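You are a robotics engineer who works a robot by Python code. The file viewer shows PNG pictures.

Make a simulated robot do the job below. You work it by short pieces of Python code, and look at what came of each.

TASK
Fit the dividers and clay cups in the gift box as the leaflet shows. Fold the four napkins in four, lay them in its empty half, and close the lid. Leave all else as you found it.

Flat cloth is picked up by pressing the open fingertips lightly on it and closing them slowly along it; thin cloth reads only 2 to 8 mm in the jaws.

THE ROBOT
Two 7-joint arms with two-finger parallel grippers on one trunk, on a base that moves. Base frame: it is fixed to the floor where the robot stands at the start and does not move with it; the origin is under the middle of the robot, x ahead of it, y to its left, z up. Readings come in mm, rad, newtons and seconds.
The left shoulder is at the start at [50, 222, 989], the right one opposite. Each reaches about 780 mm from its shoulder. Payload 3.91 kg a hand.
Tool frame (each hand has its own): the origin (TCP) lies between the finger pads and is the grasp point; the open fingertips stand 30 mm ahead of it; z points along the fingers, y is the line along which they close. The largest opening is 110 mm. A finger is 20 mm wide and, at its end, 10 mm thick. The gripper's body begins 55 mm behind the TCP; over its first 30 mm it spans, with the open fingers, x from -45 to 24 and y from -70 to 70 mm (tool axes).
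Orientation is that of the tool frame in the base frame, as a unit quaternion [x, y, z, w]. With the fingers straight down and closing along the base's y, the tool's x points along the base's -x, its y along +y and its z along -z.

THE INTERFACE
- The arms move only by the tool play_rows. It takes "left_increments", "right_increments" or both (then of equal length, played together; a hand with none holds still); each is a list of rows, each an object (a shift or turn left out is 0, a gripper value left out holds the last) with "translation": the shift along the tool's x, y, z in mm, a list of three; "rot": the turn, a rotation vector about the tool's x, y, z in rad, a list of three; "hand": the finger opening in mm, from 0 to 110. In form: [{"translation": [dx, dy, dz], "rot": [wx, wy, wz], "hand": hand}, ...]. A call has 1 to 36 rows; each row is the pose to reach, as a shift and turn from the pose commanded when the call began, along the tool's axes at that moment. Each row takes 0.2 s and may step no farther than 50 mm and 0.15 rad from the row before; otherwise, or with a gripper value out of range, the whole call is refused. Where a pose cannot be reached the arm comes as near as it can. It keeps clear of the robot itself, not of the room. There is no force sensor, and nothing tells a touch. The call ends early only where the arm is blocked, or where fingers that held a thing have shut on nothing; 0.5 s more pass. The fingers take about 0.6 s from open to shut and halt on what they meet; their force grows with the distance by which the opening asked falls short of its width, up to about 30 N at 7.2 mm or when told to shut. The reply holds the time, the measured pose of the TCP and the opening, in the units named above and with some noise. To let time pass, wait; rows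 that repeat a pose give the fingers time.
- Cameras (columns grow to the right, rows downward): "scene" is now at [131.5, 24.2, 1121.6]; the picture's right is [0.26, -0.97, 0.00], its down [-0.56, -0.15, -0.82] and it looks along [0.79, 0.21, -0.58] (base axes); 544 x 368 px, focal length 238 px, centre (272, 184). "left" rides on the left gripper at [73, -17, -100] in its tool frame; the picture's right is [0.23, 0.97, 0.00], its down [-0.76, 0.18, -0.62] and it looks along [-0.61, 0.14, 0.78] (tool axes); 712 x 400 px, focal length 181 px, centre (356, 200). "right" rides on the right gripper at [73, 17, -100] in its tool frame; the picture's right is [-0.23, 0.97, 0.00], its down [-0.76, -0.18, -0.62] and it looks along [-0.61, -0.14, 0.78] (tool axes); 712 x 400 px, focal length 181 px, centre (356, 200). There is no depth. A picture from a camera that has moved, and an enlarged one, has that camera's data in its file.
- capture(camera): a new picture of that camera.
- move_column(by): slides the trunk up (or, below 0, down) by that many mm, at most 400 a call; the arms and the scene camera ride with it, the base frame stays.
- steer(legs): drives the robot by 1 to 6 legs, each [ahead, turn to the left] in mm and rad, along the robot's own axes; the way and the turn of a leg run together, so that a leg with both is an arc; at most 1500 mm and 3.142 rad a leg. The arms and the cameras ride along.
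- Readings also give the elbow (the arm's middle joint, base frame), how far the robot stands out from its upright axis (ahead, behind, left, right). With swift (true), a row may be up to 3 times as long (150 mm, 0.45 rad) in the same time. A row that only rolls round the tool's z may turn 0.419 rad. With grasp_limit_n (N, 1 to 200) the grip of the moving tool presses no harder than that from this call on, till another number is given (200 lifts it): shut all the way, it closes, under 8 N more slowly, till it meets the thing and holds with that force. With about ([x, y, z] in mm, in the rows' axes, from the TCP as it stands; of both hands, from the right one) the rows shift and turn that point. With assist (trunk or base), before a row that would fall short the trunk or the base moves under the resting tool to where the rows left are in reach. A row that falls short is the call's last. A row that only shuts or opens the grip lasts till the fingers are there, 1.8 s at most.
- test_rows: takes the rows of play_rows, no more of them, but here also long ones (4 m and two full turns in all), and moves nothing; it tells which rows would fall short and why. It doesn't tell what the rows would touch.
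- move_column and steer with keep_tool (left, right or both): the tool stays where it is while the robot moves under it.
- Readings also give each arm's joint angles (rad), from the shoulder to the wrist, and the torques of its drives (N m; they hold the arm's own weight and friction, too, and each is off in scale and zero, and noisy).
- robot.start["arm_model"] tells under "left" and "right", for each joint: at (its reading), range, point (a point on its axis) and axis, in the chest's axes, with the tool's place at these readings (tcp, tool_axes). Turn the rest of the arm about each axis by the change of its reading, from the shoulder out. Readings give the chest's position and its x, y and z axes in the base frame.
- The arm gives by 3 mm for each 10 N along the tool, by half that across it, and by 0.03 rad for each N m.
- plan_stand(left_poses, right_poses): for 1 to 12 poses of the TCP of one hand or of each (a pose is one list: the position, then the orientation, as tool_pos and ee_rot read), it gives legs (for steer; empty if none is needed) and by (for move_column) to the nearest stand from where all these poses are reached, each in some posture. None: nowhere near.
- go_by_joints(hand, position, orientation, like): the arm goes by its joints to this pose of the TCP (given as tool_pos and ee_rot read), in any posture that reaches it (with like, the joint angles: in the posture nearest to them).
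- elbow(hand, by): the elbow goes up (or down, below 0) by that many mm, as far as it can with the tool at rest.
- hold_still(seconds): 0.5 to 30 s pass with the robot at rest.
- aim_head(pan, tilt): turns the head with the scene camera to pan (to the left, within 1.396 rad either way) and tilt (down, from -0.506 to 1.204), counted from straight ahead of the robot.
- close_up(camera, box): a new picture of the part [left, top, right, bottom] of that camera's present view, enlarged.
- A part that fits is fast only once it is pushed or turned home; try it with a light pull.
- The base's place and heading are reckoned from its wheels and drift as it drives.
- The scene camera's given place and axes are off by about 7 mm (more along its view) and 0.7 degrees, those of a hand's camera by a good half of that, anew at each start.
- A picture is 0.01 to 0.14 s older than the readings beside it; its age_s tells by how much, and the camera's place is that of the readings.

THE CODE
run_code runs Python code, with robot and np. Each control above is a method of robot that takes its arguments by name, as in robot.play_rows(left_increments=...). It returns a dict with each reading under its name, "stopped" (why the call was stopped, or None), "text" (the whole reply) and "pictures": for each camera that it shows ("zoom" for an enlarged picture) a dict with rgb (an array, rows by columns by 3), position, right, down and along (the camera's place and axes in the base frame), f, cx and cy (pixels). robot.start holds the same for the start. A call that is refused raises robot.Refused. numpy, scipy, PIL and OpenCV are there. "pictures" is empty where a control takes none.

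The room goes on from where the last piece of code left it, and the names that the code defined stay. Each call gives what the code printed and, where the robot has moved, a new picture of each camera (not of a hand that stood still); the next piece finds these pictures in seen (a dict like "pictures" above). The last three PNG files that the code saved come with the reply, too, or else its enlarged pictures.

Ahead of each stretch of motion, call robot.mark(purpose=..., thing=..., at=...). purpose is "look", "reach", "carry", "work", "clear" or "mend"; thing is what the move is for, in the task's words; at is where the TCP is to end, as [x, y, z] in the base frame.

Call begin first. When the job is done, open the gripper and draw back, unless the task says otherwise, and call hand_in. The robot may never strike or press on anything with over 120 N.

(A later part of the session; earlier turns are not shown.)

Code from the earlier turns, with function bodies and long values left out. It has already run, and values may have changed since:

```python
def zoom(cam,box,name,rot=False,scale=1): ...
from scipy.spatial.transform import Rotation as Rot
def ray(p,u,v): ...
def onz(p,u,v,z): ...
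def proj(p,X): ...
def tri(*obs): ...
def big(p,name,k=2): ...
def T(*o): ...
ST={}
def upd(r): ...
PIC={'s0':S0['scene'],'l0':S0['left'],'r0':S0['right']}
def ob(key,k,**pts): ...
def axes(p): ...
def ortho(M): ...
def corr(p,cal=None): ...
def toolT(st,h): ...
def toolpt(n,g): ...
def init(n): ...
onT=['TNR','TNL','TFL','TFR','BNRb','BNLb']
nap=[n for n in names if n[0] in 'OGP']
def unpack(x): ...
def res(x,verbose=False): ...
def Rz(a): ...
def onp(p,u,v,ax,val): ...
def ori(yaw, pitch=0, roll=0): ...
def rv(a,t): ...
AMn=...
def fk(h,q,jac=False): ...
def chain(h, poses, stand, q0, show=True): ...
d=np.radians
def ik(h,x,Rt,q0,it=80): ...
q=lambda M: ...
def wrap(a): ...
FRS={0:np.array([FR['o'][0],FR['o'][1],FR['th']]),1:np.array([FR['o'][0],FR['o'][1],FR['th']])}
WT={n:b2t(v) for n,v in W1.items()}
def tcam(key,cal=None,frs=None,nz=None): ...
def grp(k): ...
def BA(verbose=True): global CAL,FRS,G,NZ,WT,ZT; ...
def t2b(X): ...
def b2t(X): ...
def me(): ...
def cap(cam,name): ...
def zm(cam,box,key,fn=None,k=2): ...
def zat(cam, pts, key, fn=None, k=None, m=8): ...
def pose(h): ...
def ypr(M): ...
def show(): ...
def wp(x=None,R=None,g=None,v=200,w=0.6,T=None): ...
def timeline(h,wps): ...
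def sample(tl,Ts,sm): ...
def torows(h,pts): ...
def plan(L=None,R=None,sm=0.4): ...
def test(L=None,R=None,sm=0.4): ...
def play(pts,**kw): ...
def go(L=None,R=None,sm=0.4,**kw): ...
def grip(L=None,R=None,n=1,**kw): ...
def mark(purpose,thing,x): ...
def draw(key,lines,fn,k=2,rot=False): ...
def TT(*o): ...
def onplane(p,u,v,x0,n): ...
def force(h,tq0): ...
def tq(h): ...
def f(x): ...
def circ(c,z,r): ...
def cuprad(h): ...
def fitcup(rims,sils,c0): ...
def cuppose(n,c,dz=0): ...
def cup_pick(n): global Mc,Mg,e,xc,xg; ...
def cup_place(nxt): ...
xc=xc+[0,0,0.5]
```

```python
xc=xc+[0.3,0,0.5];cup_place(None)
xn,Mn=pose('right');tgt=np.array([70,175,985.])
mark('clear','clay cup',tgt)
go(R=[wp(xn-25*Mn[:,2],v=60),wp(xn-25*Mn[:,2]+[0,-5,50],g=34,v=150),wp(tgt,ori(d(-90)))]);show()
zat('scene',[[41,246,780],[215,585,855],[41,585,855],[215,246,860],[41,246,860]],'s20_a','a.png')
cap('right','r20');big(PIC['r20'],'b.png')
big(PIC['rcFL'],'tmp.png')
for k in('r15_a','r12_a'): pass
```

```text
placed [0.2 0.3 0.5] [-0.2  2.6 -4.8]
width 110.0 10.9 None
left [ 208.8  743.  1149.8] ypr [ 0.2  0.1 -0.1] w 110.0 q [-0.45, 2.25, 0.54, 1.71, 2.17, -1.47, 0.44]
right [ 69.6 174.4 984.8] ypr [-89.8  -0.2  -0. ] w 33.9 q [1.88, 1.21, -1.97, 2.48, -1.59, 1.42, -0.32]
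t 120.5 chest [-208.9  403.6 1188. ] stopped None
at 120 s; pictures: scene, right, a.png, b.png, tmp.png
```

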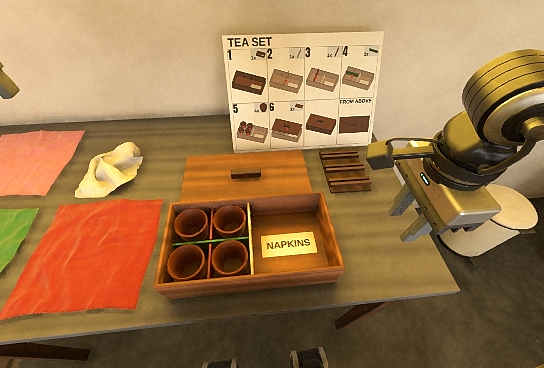

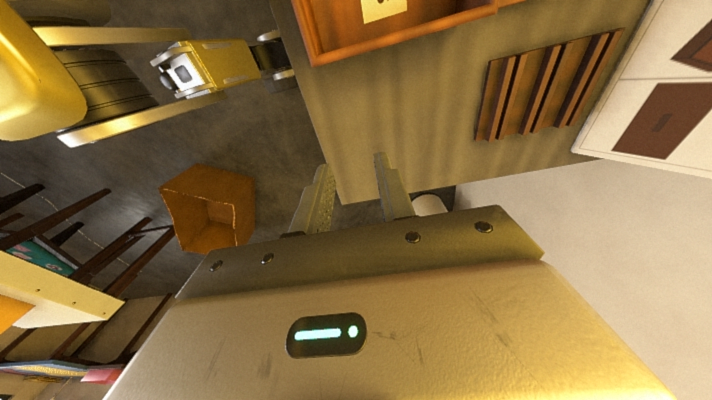

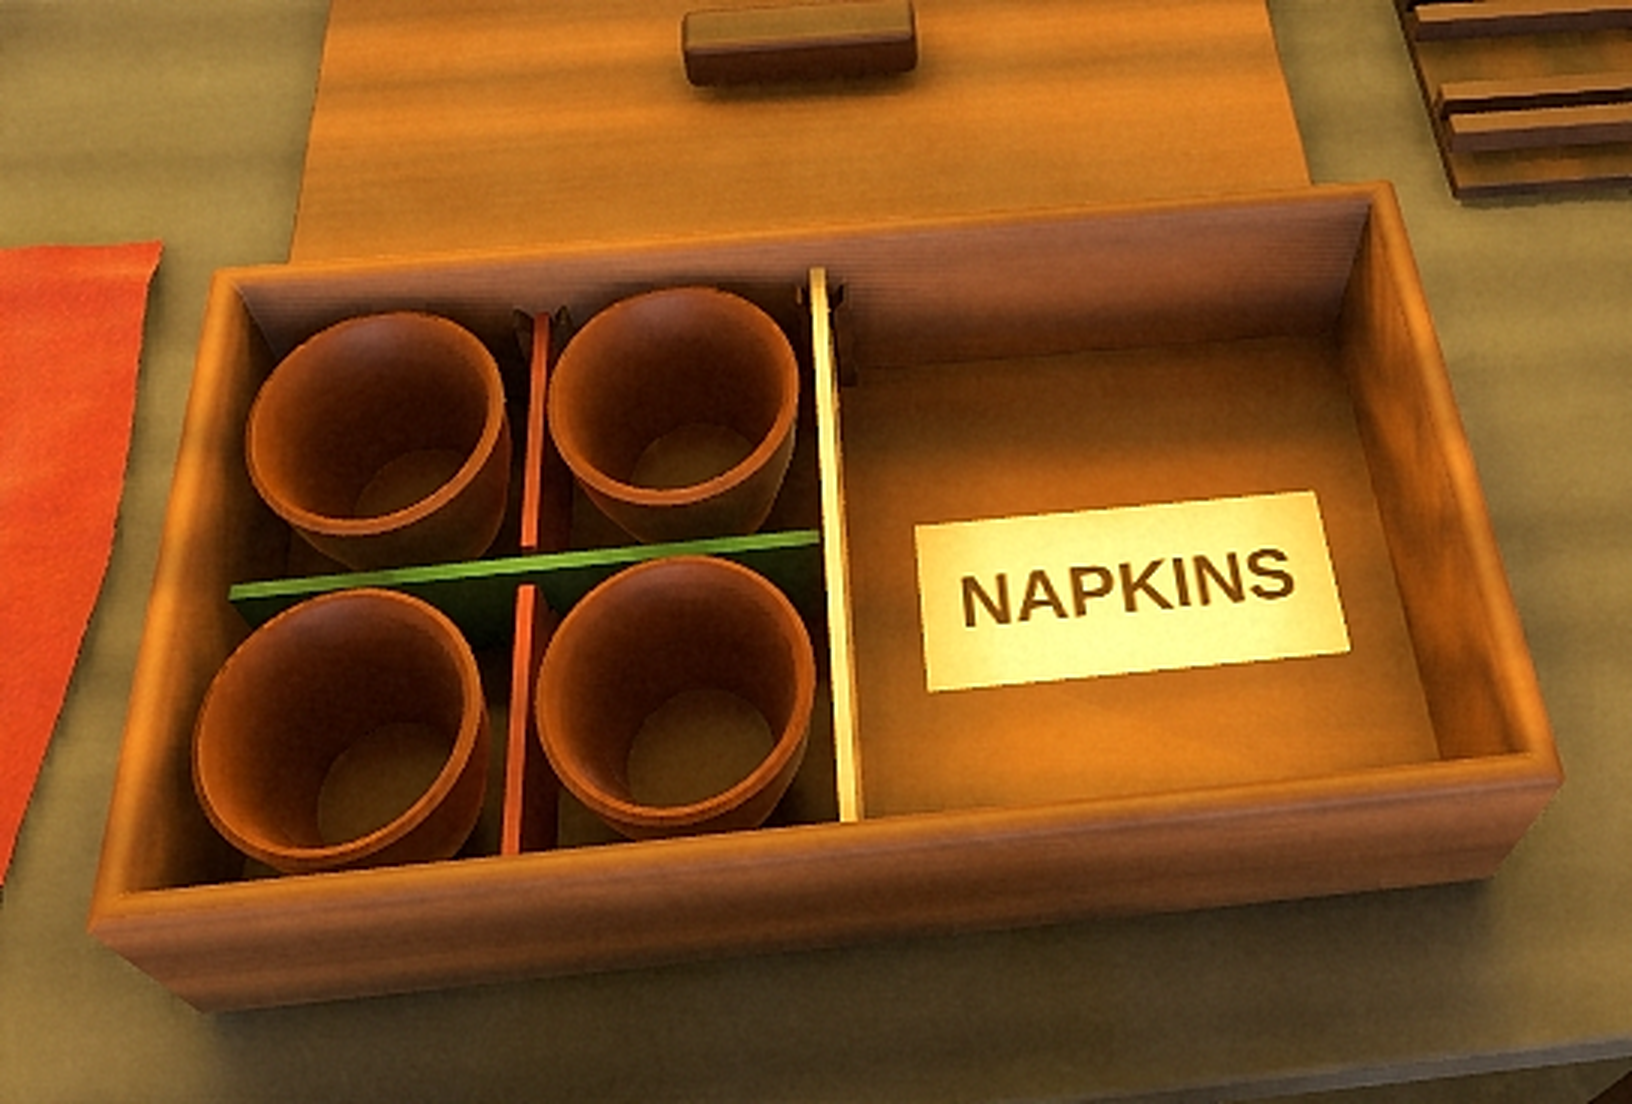

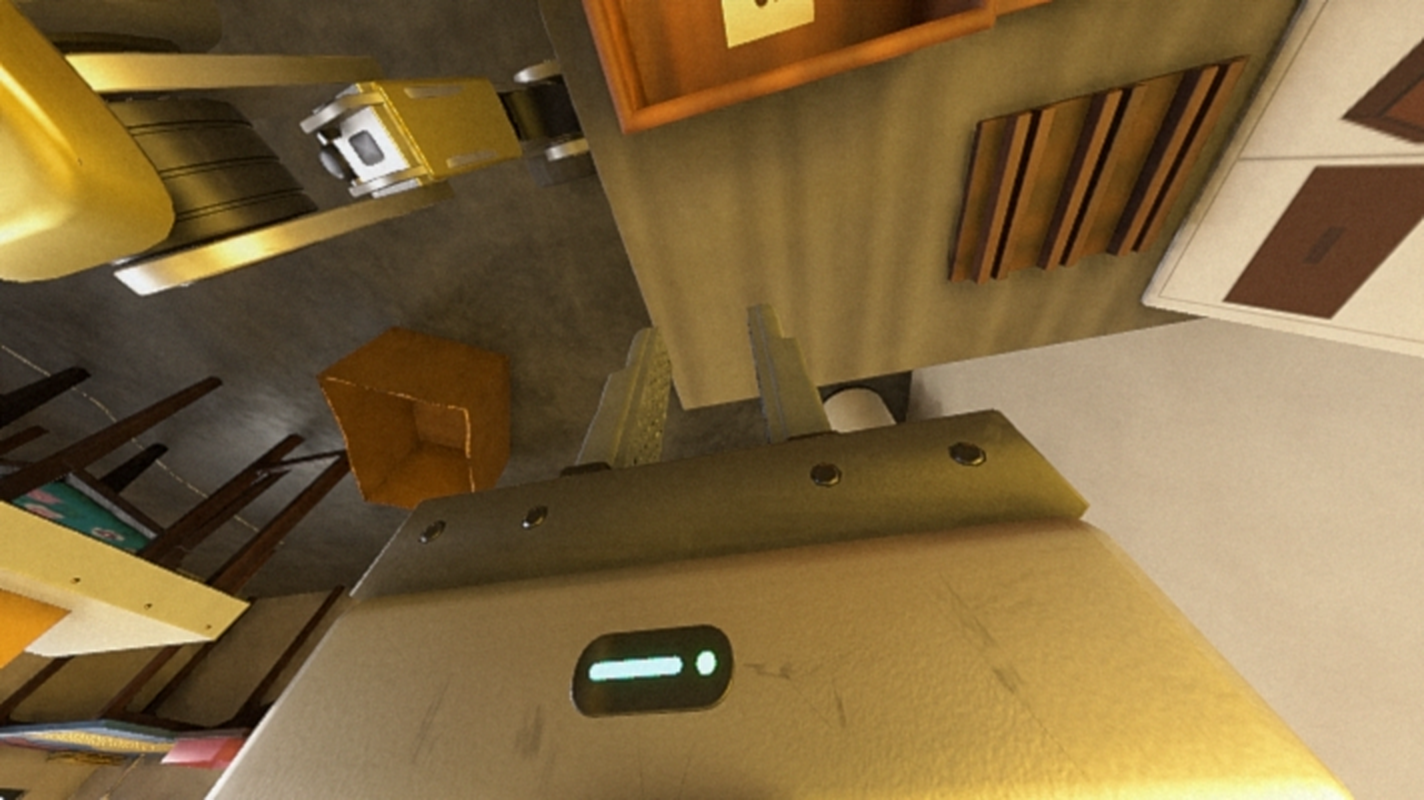

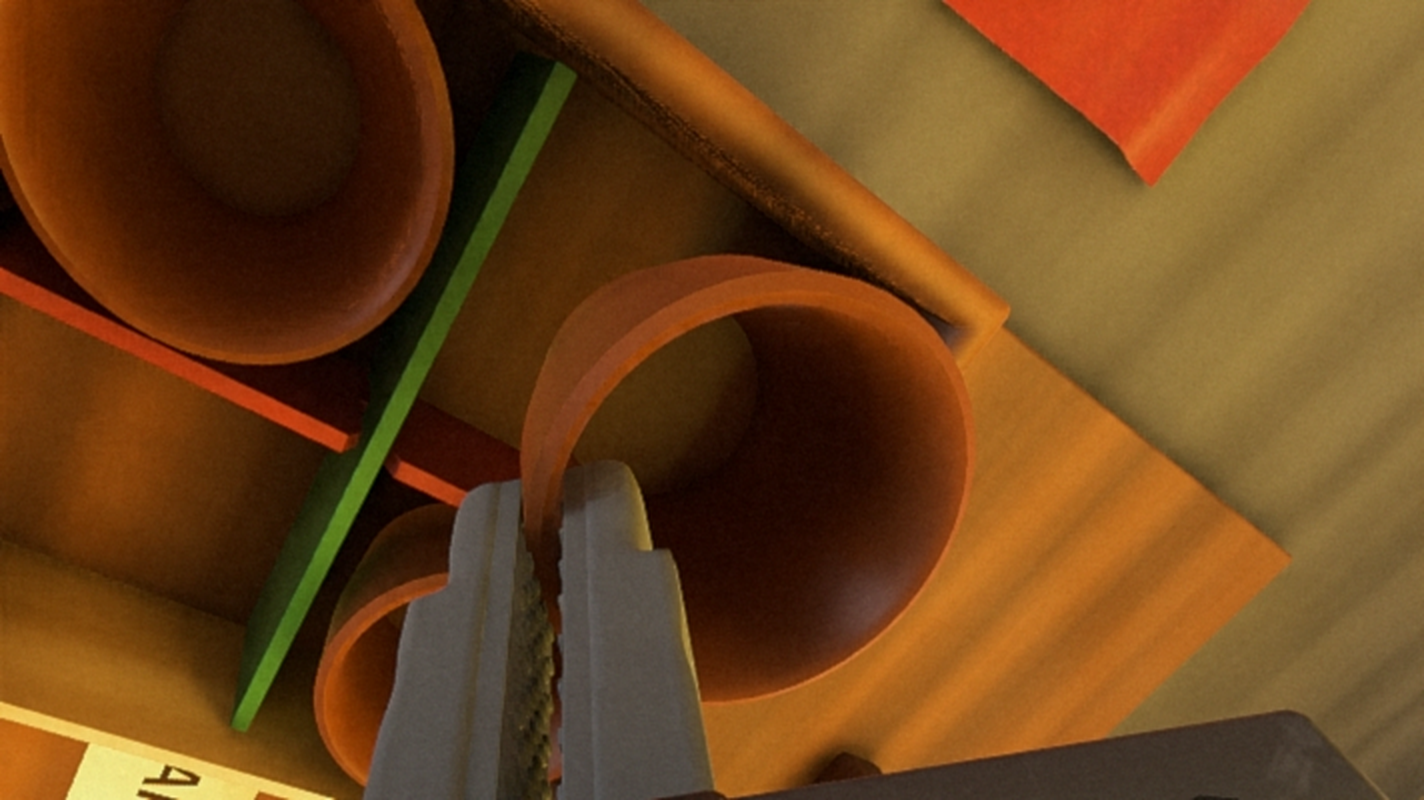

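```python
def nat(key):
    p=dict(tcam(key));p.update(f=181.1,cx=356.,cy=200.);return p
p=nat('r20');print('open box right',[onz(p,u/2,v/2,0) for u,v in[(397,327),(508,357),(220,380),(300,436)]])
p=nat('r15_a');print('box left',[onz(p,u,v,0) for u,v in[(248,192),(222,163),(125,93),(140,180)]])
p=nat('l1');print('left things',[onz(p,u,v,0) for u,v in[(597,35),(617,52),(535,140),(660,100)]])
p=nat('r20');p2=nat('r12_a')
print('knee tip',tri((tcam('s20_a')|dict(f=238.,cx=272.,cy=184.),293,352),(p,278,33)))
print('wheel/foot on floor',onz(p,272,91,0),onz(p,298,86,0))
zm('left',[300,0,712,230],'l20_a','a.png')
```

```text
open box right [array([-1050.8,   -65.9,     0. ]), array([-758.7, -250.7,    0. ]), array([-1844.3,  -105. ,     0. ]), array([-1817.8,  -403.1,     0. ])]
box left [array([-1026.3,   890.1,     0. ]), array([-867.8, 1093.9,    0. ]), array([-709.5, 1619.8,    0. ]), array([-1437.6,  1655.6,     0. ])]
left things [array([-700.5, 1601.9,    0. ]), array([-693.3, 1778.1,    0. ]), array([-194.8, 1806.9,    0. ]), array([-640.4, 2296.3,    0. ])]
knee tip (array([-63. , 325.5, 562.4]), array([7.8, 7.8]))
wheel/foot on floor [-369.8  203.3    0. ] [-229.3  194.     0. ]
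at 120 s; pictures: a.png
```

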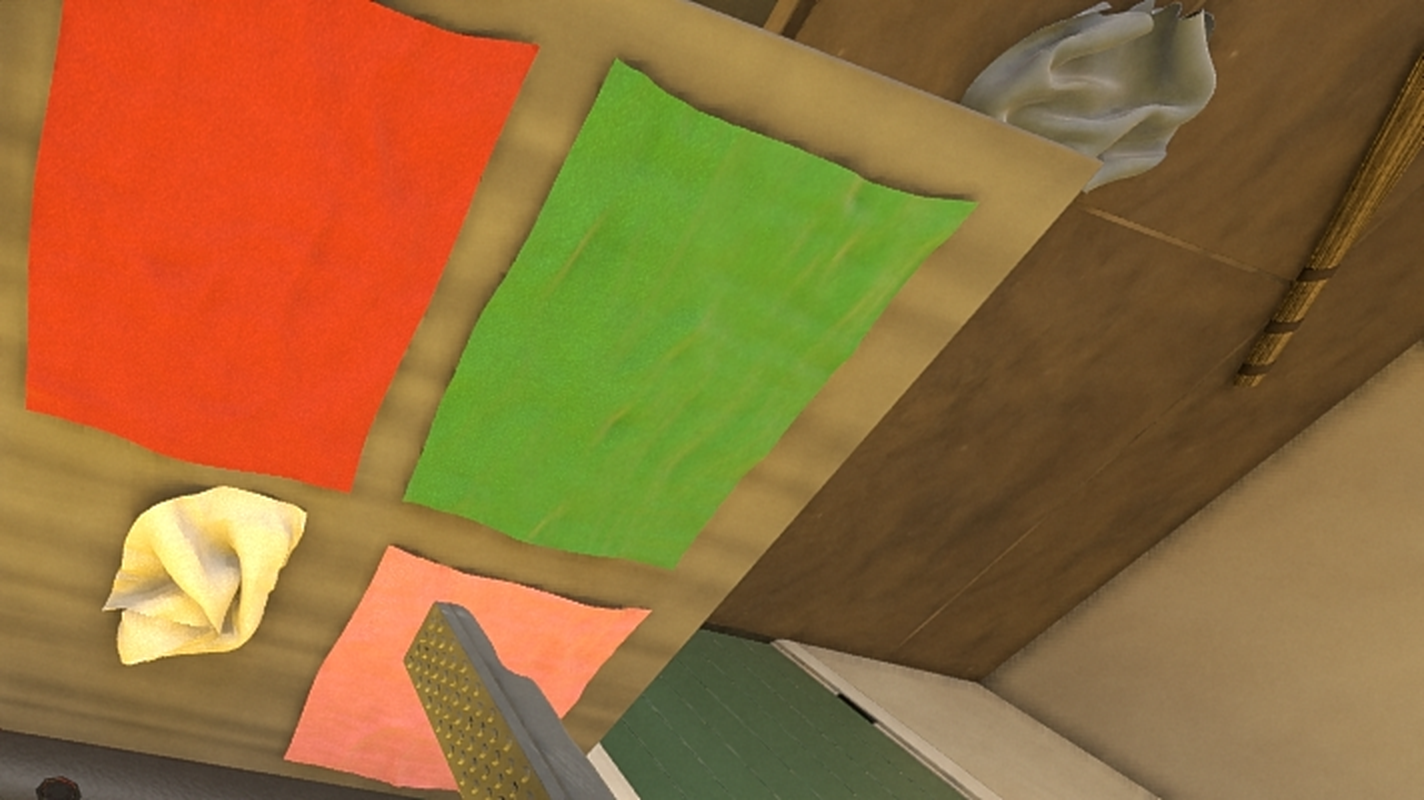

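```python
c,hd=me();print(c,np.degrees(hd));goal=np.array([-203,890.]);Rr=100+goal[0]-c[0]
legs=[[-100.,0.],[0.,float(np.pi/2-hd)],[float(goal[1]-c[1]-Rr),0.],[float(Rr*np.pi/2),float(-np.pi/2)]];print(legs)
mark('reach','napkins',[75,660,985])
r=upd(robot.steer(legs=legs));print(r['stopped'])
FRS[2]=FRS[1].copy();CUR=2
r=upd(robot.aim_head(pan=0.0,tilt=0.95))
show();print(np.degrees(me()[1]))
for cc_ in('scene','left','right'): cap(cc_,cc_[0]+'21')
zm('scene',[90,110,420,330],'s21_a','a.png',3)
```

```text
[-208.9  403.6 1188. ] 0.12697919839241872
[[-100.0, 0.0], [0.0, 1.5685801217014057], [380.41973725966625, 0.0], [166.41923393194318, -1.5707963267948966]]
None
left [ 237.3 1209.4 1150.1] ypr [-2.2  0.1  0. ] w 110.0 q [-0.46, 2.25, 0.54, 1.71, 2.17, -1.47, 0.44]
right [ 73.7 647.2 984.4] ypr [-92.7  -0.2  -0. ] w 33.9 q [1.88, 1.21, -1.96, 2.48, -1.59, 1.42, -0.31]
t 132.2 chest [-194.8  888.2 1188. ] stopped None
-2.2983908103037907
at 132 s; pictures: scene, right, left, a.png
```

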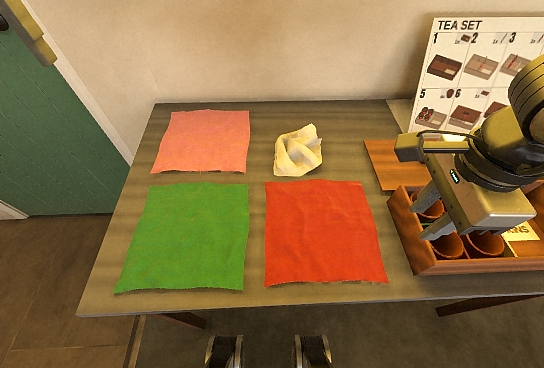

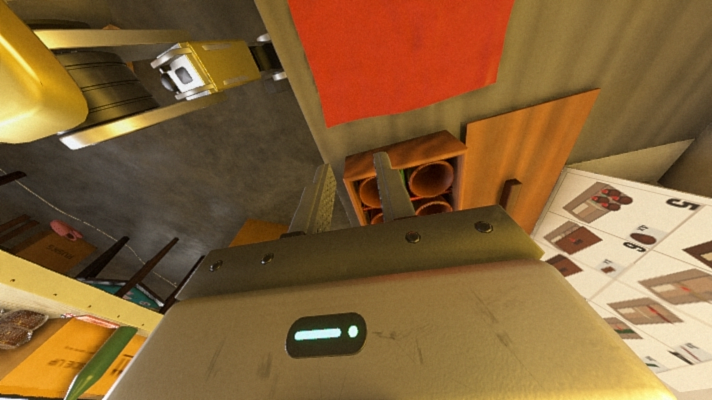

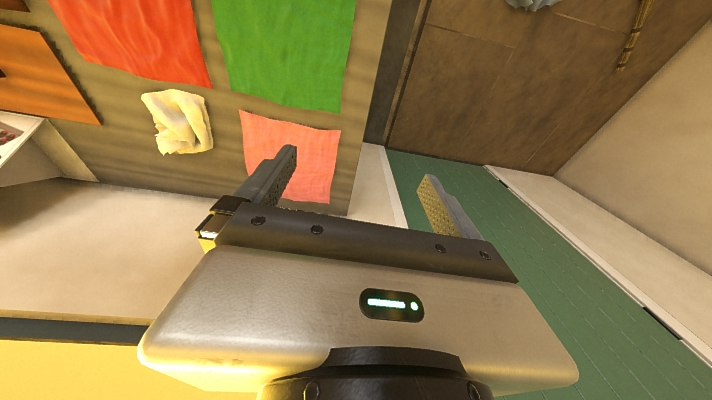

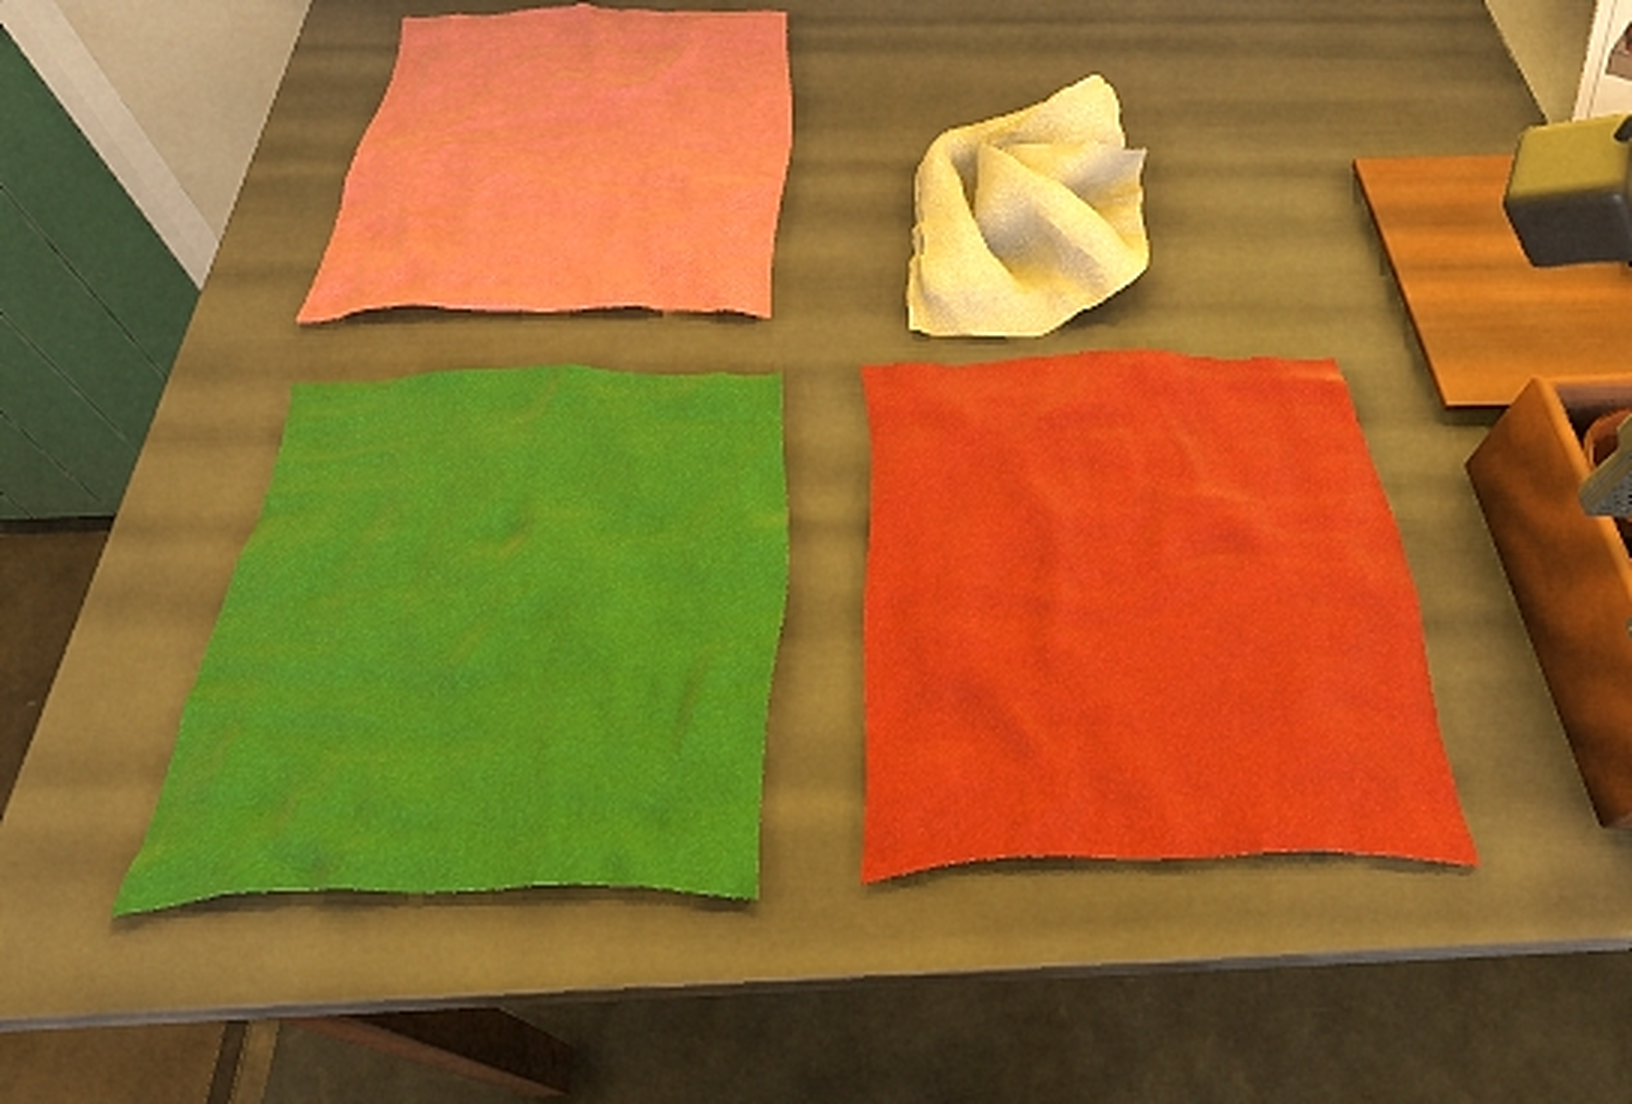

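```python
zm('left',[0,0,400,225],'l21_a','a.png')
zm('right',[280,0,640,202],'r21_a','b.png')
zm('left',[115,75,235,165],'l21_y','c.png')
```

```text
at 132 s; pictures: a.png, b.png, c.png
```

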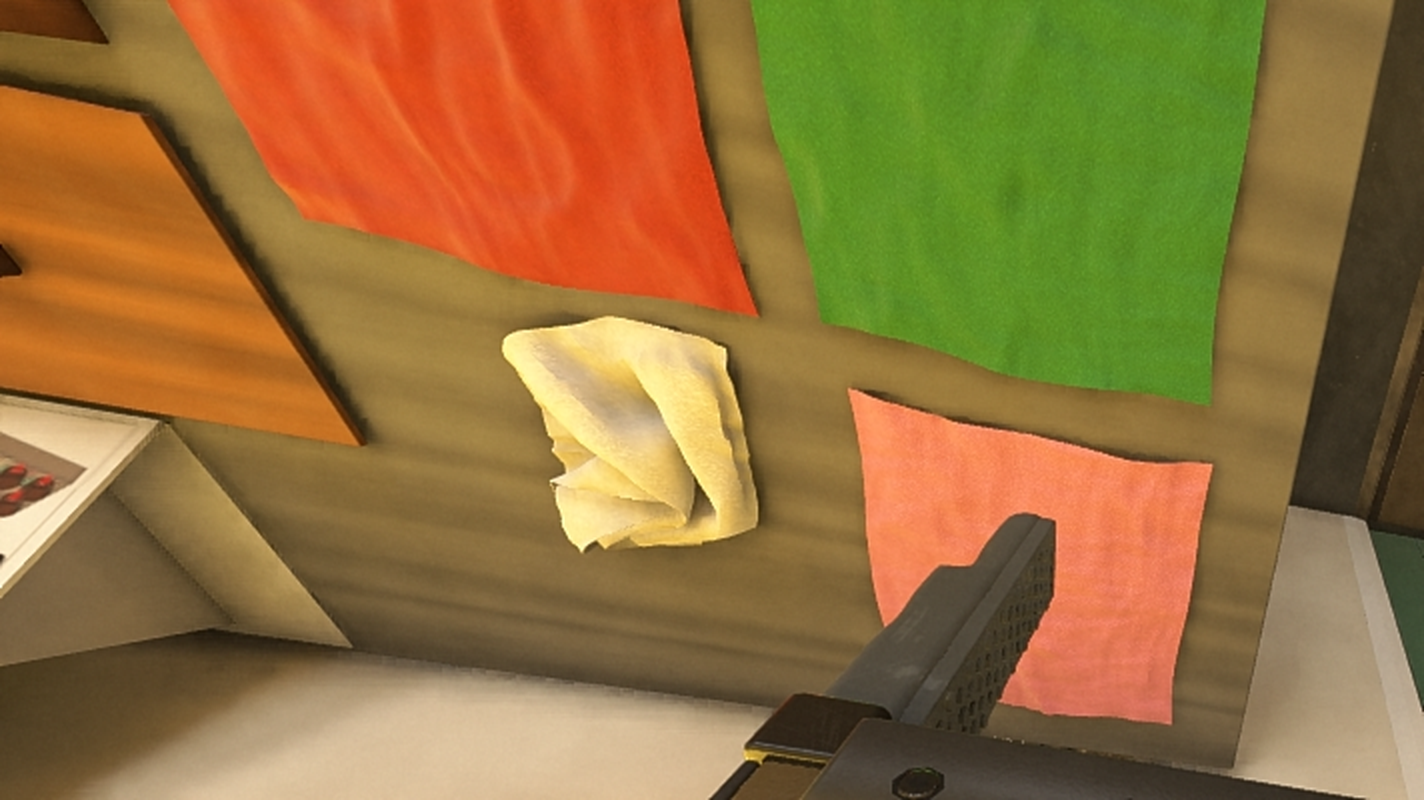

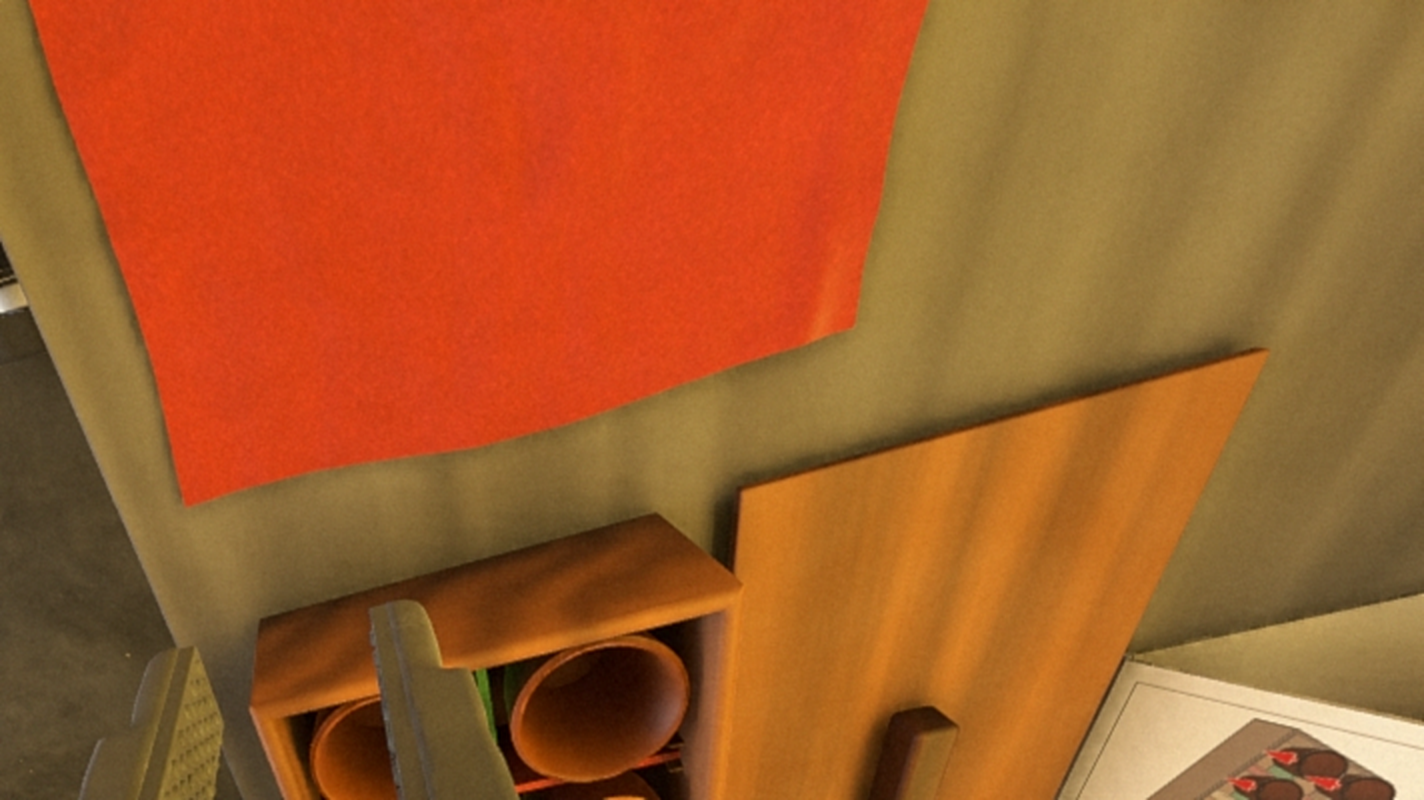

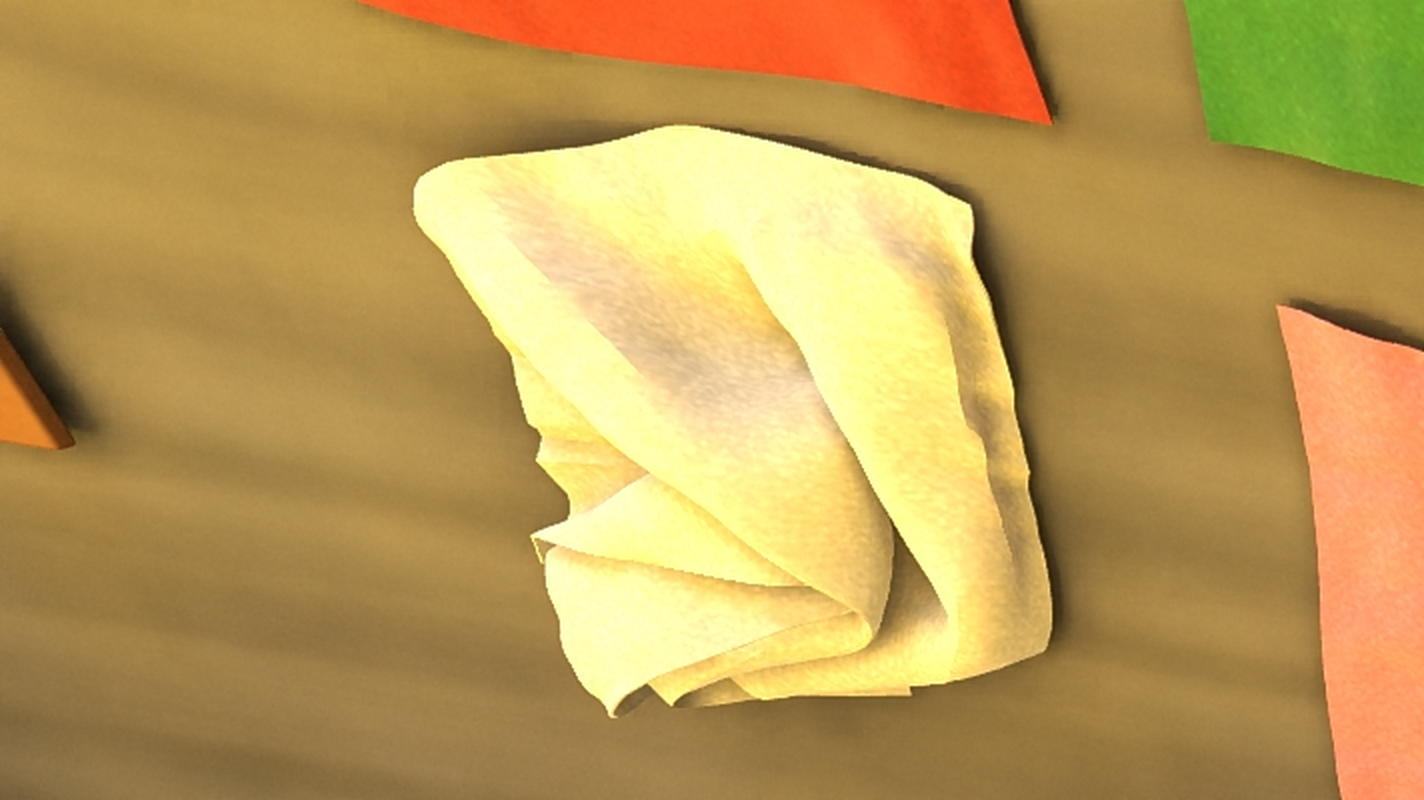

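```python
ob('s21_a',3,PFL=(402,18),PFR=(786,12),PNL=(297,322),PNR=(770,318),GFL=(293,383),GFR=(782,375),GNL=(112,916),GNR=(758,901),OFL=(862,366),OFR=(1336,359),ONL=(863,884),ONR=(1478,866),KFL=(1354,159),KNL=(1446,406),BFLb=(1465,465),BNLb=(1603,824),YA=(909,329),YB=(1146,149))
ob('l21_a',2,OFR=(302,216),OFL=(760,317),GFR=(820,322),GFL=(1210,405),PNR=(848,388),PNL=(1213,464),PFL=(1171,725),TFL=(1233,768),KNL=(141,114),KFL=(358,445),BFLb=(108,42),YA=(726,348))
ob('r21_a',2,ONR=(186,506),OFR=(854,326),KNL=(741,491),KFL=(1268,351),BNLb=(260,620),BFLb=(657,513))
ob('l21_y',2,YB=(531,538),YA=(971,205))
ob('s21',1,TNL=(76,314),TFL=(156,103))
onT.append('BFLb');nap.append('PFL')
BA(False);show();print(np.degrees(me()[1]))
for n in WT:
    if n[0] in 'OGPYK' or n in('BFLb','BNLb'): print(n,WT[n],end='; ')
print()
p=tcam('s13_a');print('cam body',[onz(p,u/3,v/3,z) for u,v,z in[(216,110,955),(216,110,940),(390,180,935)]])
RL,RR=ori(d(90)),ori(d(-90))
test(L=[wp([50,900,900],RL,34),wp([42,872,810]),wp([150,870,900]),wp([275,868,820])],R=[wp([50,650,900],RR,34),wp([42,650,810]),wp([150,648,900]),wp([275,645,820])]);
```

```text
l0 TNL [1.3 1.5]
l1_g L_mf [-0.5  1.6]
l21_a TFL [-1.4  0.3]
l21_y YB [-0.1  8.7]
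r0 PFR [-1.4  0.6]
r1_b BNLb [-1.9 -0.3]
rms 0.71 ZT 779.7 [ 22.7  25.2  45.9 -63.2   9.5  55.6  30.1]
scene [-0.7  4.6  9.5] [-0.43, 0.72, -0.22]
left [-3.7  3.2 -9.6] [0.09, -0.26, 0.19]
right [1.  3.  1.9] [-0.14, -0.01, -0.04]
{0: (array([ 480. , -176.6]), np.float64(-7.17)), 1: (array([ 477.7, -173.5]), np.float64(-6.97)), 2: (array([ 476. , -169.6]), np.float64(-6.81))}
left [ 242.9 1205.  1150.1] ypr [-2.4  0.1  0. ] w 110.0 q [-0.46, 2.25, 0.54, 1.71, 2.17, -1.47, 0.44]
right [ 77.6 643.3 984.4] ypr [-92.8  -0.2  -0. ] w 33.9 q [1.88, 1.21, -1.96, 2.48, -1.59, 1.42, -0.31]
t 132.2 chest [-190.1  885.  1188. ] stopped None
-2.4606812741102355
BNLb [ 41.  579.8 779.8]; GFL [ 283.3 1168.   783.9]; GFR [278.2 919.4 786.6]; GNL [  33.  1174.4  785.1]; GNR [ 28.  926.3 784.9]; OFL [284.  879.7 783. ]; ONL [ 32.5 884.8 782.2]; ONR [ 28.  637.1 782.6]; PFR [570.3 919.8 784.3]; PNL [ 322.1 1175.   785.2]; PNR [317.4 926.4 783. ]; KFL [416.7 584.3 790.6]; KFR [416.8 249.5 791.6]; KNL [243.  584.3 789. ]; KNR [242.7 250.5 789.8]; OFR [279.5 629.7 782.5]; YA [307.4 852.5 782.8]; YB [423.7 706.2 795.5]; BFLb [214.8 580.1 779.6]; PFL [ 573.1 1168.6  783.7]; 
cam body [array([144.2, 567. , 955. ]), array([154.6, 574.8, 940. ]), array([142.2, 547.7, 935. ])]
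26 rows: left hand would fall short: row 12, 13, 14, 15, 16, 17, 18, 19, 20, 21, 22, 23, 24, 25, 26 (row 12: joint 1, 2 at its end (1 is at the shoulder); short by 25.0 mm and 0.087 rad; another posture of the arm reaches the last pose; with assist the robot looks for a place from which the rows are in reach)
at 132 s; pictures: scene
```

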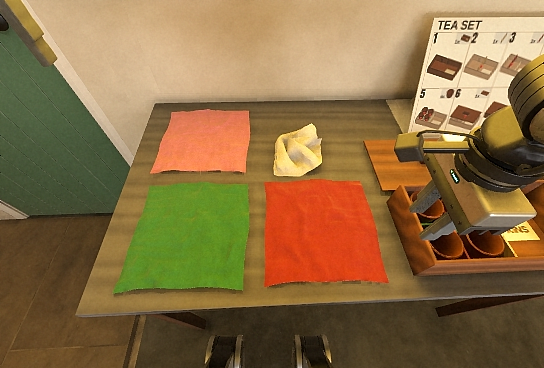

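```python
def ch(x,M):
    c,hd=me();Z=Rz(hd);return (np.array(x)-c)@Z,Z.T@M
rng=np.random.default_rng(0)
def sols(h,x,M,n=40):
    m=AMn[h];out=[];xx,MM=ch(x,M)
    for i in range(n):
        q,e,P=ik(h,xx,MM,rng.uniform(m['rng'][:,0]+.2,m['rng'][:,1]-.2),120)
        if e<1: out.append((np.min(np.minimum(q-m['rng'][:,0],m['rng'][:,1]-q)),q,P[3]))
    out.sort(key=lambda a:-a[0]);return out
for mg,q_,el in sols('left',[50,880,900],RL)[:14]: print(round(mg,2),np.round(q_,2).tolist(),el)
```

```text
0.33 [1.7, 0.12, -2.05, 2.19, -1.74, 1.12, 0.54] [346.2 241.3  30.2]
0.28 [1.28, 0.26, -1.72, 2.19, 1.21, -1.56, -2.72] [329.5 279.6 -87. ]
0.28 [1.09, 0.27, -1.57, 2.19, -2.02, 1.73, 0.35] [ 309.2  283.3 -134.5]
0.27 [1.08, 0.27, -1.56, 2.19, -2.03, 1.74, 0.35] [ 308.   283.2 -136.8]
0.25 [1.06, 0.27, -1.54, 2.19, -2.04, 1.76, 0.33] [ 304.8  283.1 -142.7]
0.21 [2.14, -0.2, -2.34, 2.19, -1.48, 0.57, 0.57] [301.1 150.3 144.1]
0.17 [0.96, 0.27, -1.46, 2.19, -2.1, 1.84, 0.29] [ 291.2  281.4 -165.3]
0.15 [2.19, -0.25, -2.37, 2.19, -1.42, 0.49, 0.55] [289.7 135.4 154.9]
0.11 [0.9, 0.26, -1.42, 2.19, -2.14, 1.89, 0.25] [ 281.7  279.3 -179. ]
at 132 s; pictures: none, as the robot has not moved
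```

```python
RN=ori(d(-90))
for mg,q_,el in sols('left',[50,880,930],RN,60)[:8]: print(round(mg,2),np.round(q_,2).tolist(),el)
c,hd=me();stand=(c[0],c[1],hd,c[2])
q0=[1.6,0.15,-1.95,2.19,1.45,-1.25,0.45]
poses=[('h',[50,880,930],RN),('oNL',[42,872,810],RN),('oFL',[275,868,820],RN),('gNL',[45,1160,810],RN),('gFL',[275,1155,820],RN),('pNL',[335,1160,810],RN),('g2',[215,1160,810],ori(0)),('g2e',[215,930,820],ori(0)),('o2',[215,870,810],ori(0)),('o2e',[215,640,820],ori(0)),('YA',[320,845,810],ori(d(-45)))]
chain('left',poses,stand,q0)
poses=[('oNR',[42,650,810],RN),('oFR',[275,645,820],RN),('gNR',[42,940,810],RN),('gFR',[275,935,820],RN),('pNR',[330,940,810],RN),('o2',[215,645,810],ori(0)),('o2e',[215,870,820],ori(0)),('box',[128,270,830],ori(0)),('box',[128,400,830],ori(0)),('lid',[330,417,830],RN),('YB',[420,710,820],ori(d(-90),0,d(20)))]
chain('right',poses,stand,ST['right_joint angles']);print(ori(d(-90),0,d(20))[:,2])
```

```text
0.29 [1.46, 0.24, -1.75, 2.22, 1.36, -1.47, 0.47] [341.9 273.4 -34.7]
0.29 [2.0, 0.02, -2.14, 2.22, 1.62, -0.88, 0.52] [325.5 212.5 114. ]
0.28 [2.19, -0.12, -2.26, 2.22, 1.77, -0.64, 0.48] [295.8 171.7 161.3]
0.26 [1.18, 0.26, -1.53, 2.22, -1.91, 1.74, -2.75] [ 321.   279.1 -111. ]
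0.22 [1.13, 0.26, -1.5, 2.22, 1.2, -1.79, 0.38] [ 315.7  278.3 -123.5]
0.21 [1.12, 0.26, -1.49, 2.22, 1.2, -1.8, 0.38] [ 314.9  278.2 -125.4]
0.19 [1.1, 0.25, -1.47, 2.22, 1.19, -1.82, 0.37] [ 312.4  277.7 -130.6]
0.12 [1.03, 0.25, -1.42, 2.22, 1.14, -1.88, 0.34] [ 303.2  275.2 -148.5]
h        err   0.0 [1.54, 0.22, -1.81, 2.22, 1.4, -1.39, 0.49] elbow [ 165.5 1138.9 1174.5]
oNL      err   0.0 [1.07, 0.24, -1.85, 2.02, 0.96, -1.46, 0.36] elbow [ 127.1 1144.5 1043.1]
oFL      err   0.0 [1.18, 0.15, -1.6, 1.22, 1.23, -1.37, -0.41] elbow [ 145.2 1117.5 1075.1]
gNL      err   0.0 [0.51, 1.37, -1.32, 2.35, 0.84, -1.18, -0.43] elbow [ -76.6 1391.1 1123.2]
gFL      err   0.0 [1.02, 0.91, -1.38, 1.55, 1.24, -1.32, -0.87] elbow [  50.5 1319.4 1087.1]
pNL      err   0.0 [1.08, 0.73, -1.39, 1.21, 1.28, -1.3, -1.05] elbow [  85.6 1280.6 1081.3]
g2       err   0.0 [0.9, 1.04, -1.35, 1.79, 1.16, -1.29, 0.81] elbow [  12.8 1346.5 1087.8]
g2e      err   0.0 [1.15, 0.42, -1.63, 1.65, 1.16, -1.38, 1.32] elbow [ 128.3 1198.2 1072.8]
o2       err   0.0 [1.14, 0.23, -1.64, 1.49, 1.16, -1.38, 1.36] elbow [ 138.1 1141.  1063.5]
o2e      err 164.2 [1.11, -0.37, -1.57, 0.47, 1.16, -1.34, 1.17] elbow [ 106.2  967.9 1069. ]
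YA       err   0.0 [1.16, -0.05, -1.51, 0.82, 1.21, -1.35, 0.15] elbow [ 139.6 1059.2 1070. ]
oNR      err   0.0 [0.83, 1.14, -1.61, 2.33, -2.3, 1.29, -0.31] elbow [ -56.3  394.5 1091.6]
oFR      err   0.0 [1.2, 0.72, -1.62, 1.47, -1.83, 1.26, -0.81] elbow [  63.7  471.1 1102. ]
gNR      err   0.0 [1.15, 0.0, -1.9, 1.84, -2.07, 1.4, 0.34] elbow [ 119.3  668.3 1059.2]
gFR      err   0.0 [1.23, -0.1, -1.69, 0.98, -1.82, 1.32, -0.49] elbow [ 128.3  698.4 1086.5]
pNR      err  10.0 [1.19, -0.37, -1.58, 0.31, -1.82, 1.28, -0.88] elbow [ 106.1  776.7 1087.3]
o2       err   0.0 [1.2, 0.84, -1.71, 1.73, -1.9, 1.21, -2.22] elbow [  38.8  443.8 1108.6]
o2e      err   0.0 [1.26, 0.21, -1.77, 1.5, -1.87, 1.3, -1.82] elbow [ 128.   607.5 1092.9]
box      err  86.9 [0.62, 1.42, -1.05, 1.23, -1.57, 1.12, -2.97] elbow [-118.4  367.6 1143.5]
box      err   0.0 [1.08, 1.47, -1.61, 1.7, -1.7, 1.05, -2.92] elbow [-119.5  365.1 1164.3]
lid      err   0.0 [1.21, 0.75, -1.49, 0.7, -1.61, 1.26, -1.67] elbow [  58.9  463.2 1108. ]
YB       err   0.0 [1.26, 0.32, -1.68, 0.93, -1.93, 0.95, -0.86] elbow [ 120.5  573.3 1096.9]
[ 0.3  0.  -0.9]
at 132 s; pictures: none, as the robot has not moved
```

```python
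def quat(M): return Rot.from_matrix(Rz(FRS[CUR][2])@M).as_quat().tolist()
def frame(NL,NR,FL,FR_):
    a=(NL-NR+FL-FR_)[:2];a/=np.linalg.norm(a);ev=np.array([a[0],a[1],0]);eu=np.array([a[1],-a[0],0]);return eu,ev,np.arctan2(eu[1],eu[0])
O={k:WT['O'+k].copy() for k in('NL','NR','FL','FR')}
eu,ev,an=frame(O['NL'],O['NR'],O['FL'],O['FR']);print(np.degrees(an))
def at(P,z): return np.array([P[0],P[1],z])
PL=O['NL']+26*eu-14*ev;PR=O['NR']+26*eu+14*ev;RN=ori(d(-90)+an)
mark('reach','orange napkin',at(PL,810))
r=upd(robot.go_by_joints(hand='left',position=t2b(at(PL,930)).tolist(),orientation=quat(RN),like=[1.6,0.2,-1.85,2.2,1.42,-1.33,0.49]));show()
```

```text
-1.0459547457640048
left [ 58.4 870.7 930.5] ypr [-91.1  -0.1   0.2] w 110.0 q [1.59, 0.19, -1.83, 2.17, 1.44, -1.36, 0.45]
right [ 77.7 643.3 984.9] ypr [-92.8  -0.1   0.1] w 33.9 q [1.89, 1.21, -1.96, 2.48, -1.57, 1.43, -0.32]
t 136.5 chest [-190.2  885.1 1184.5] stopped None
at 137 s; pictures: scene, left
```

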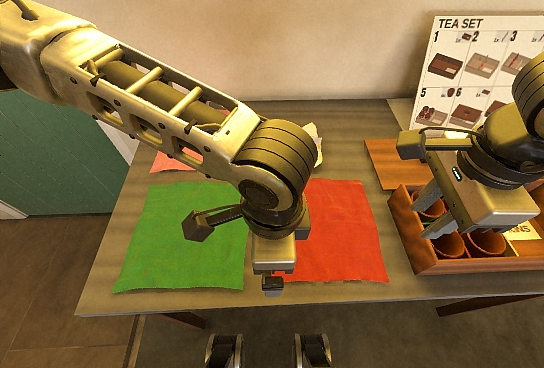

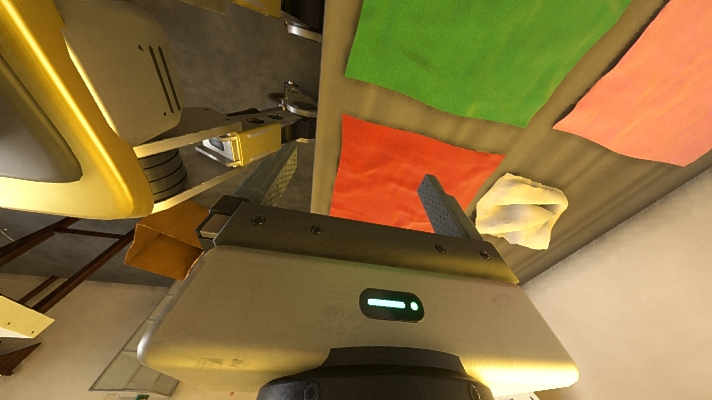

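```python
mark('reach','orange napkin',at(PL,810))
go(L=[wp(at(PL,840),RN,32,v=120),wp(at(PL,814),v=40)],R=[wp(at(PR,840),RN,32,v=150),wp(at(PR,814),v=40)]);show()
tL,tR=tq('left'),tq('right')
def tips(h,key,fn,m=50):
    x,M=pose(h);t=x+30*M[:,2];return zat(h,[t+[m,m*.6,0],t+[-m,m*.6,0],t+[m,-m*.6,0],t+[-m,-m*.6,0],x],key,fn)
tips('left','l23_a','a.png');tips('right','r23_a','b.png')
```

```text
left [ 57.4 869.8 813.4] ypr [-91.1   0.2   0. ] w 32.4 q [1.35, 0.14, -2.06, 1.99, 1.13, -1.21, 0.44]
right [ 54.1 650.8 813.3] ypr [-91.4   0.1  -0.2] w 30.8 q [1.35, 1.05, -2.15, 2.3, -2.21, 1.11, -0.15]
t 139.0 chest [-190.   885.1 1188. ] stopped None
at 139 s; pictures: scene, right, left, a.png, b.png
```

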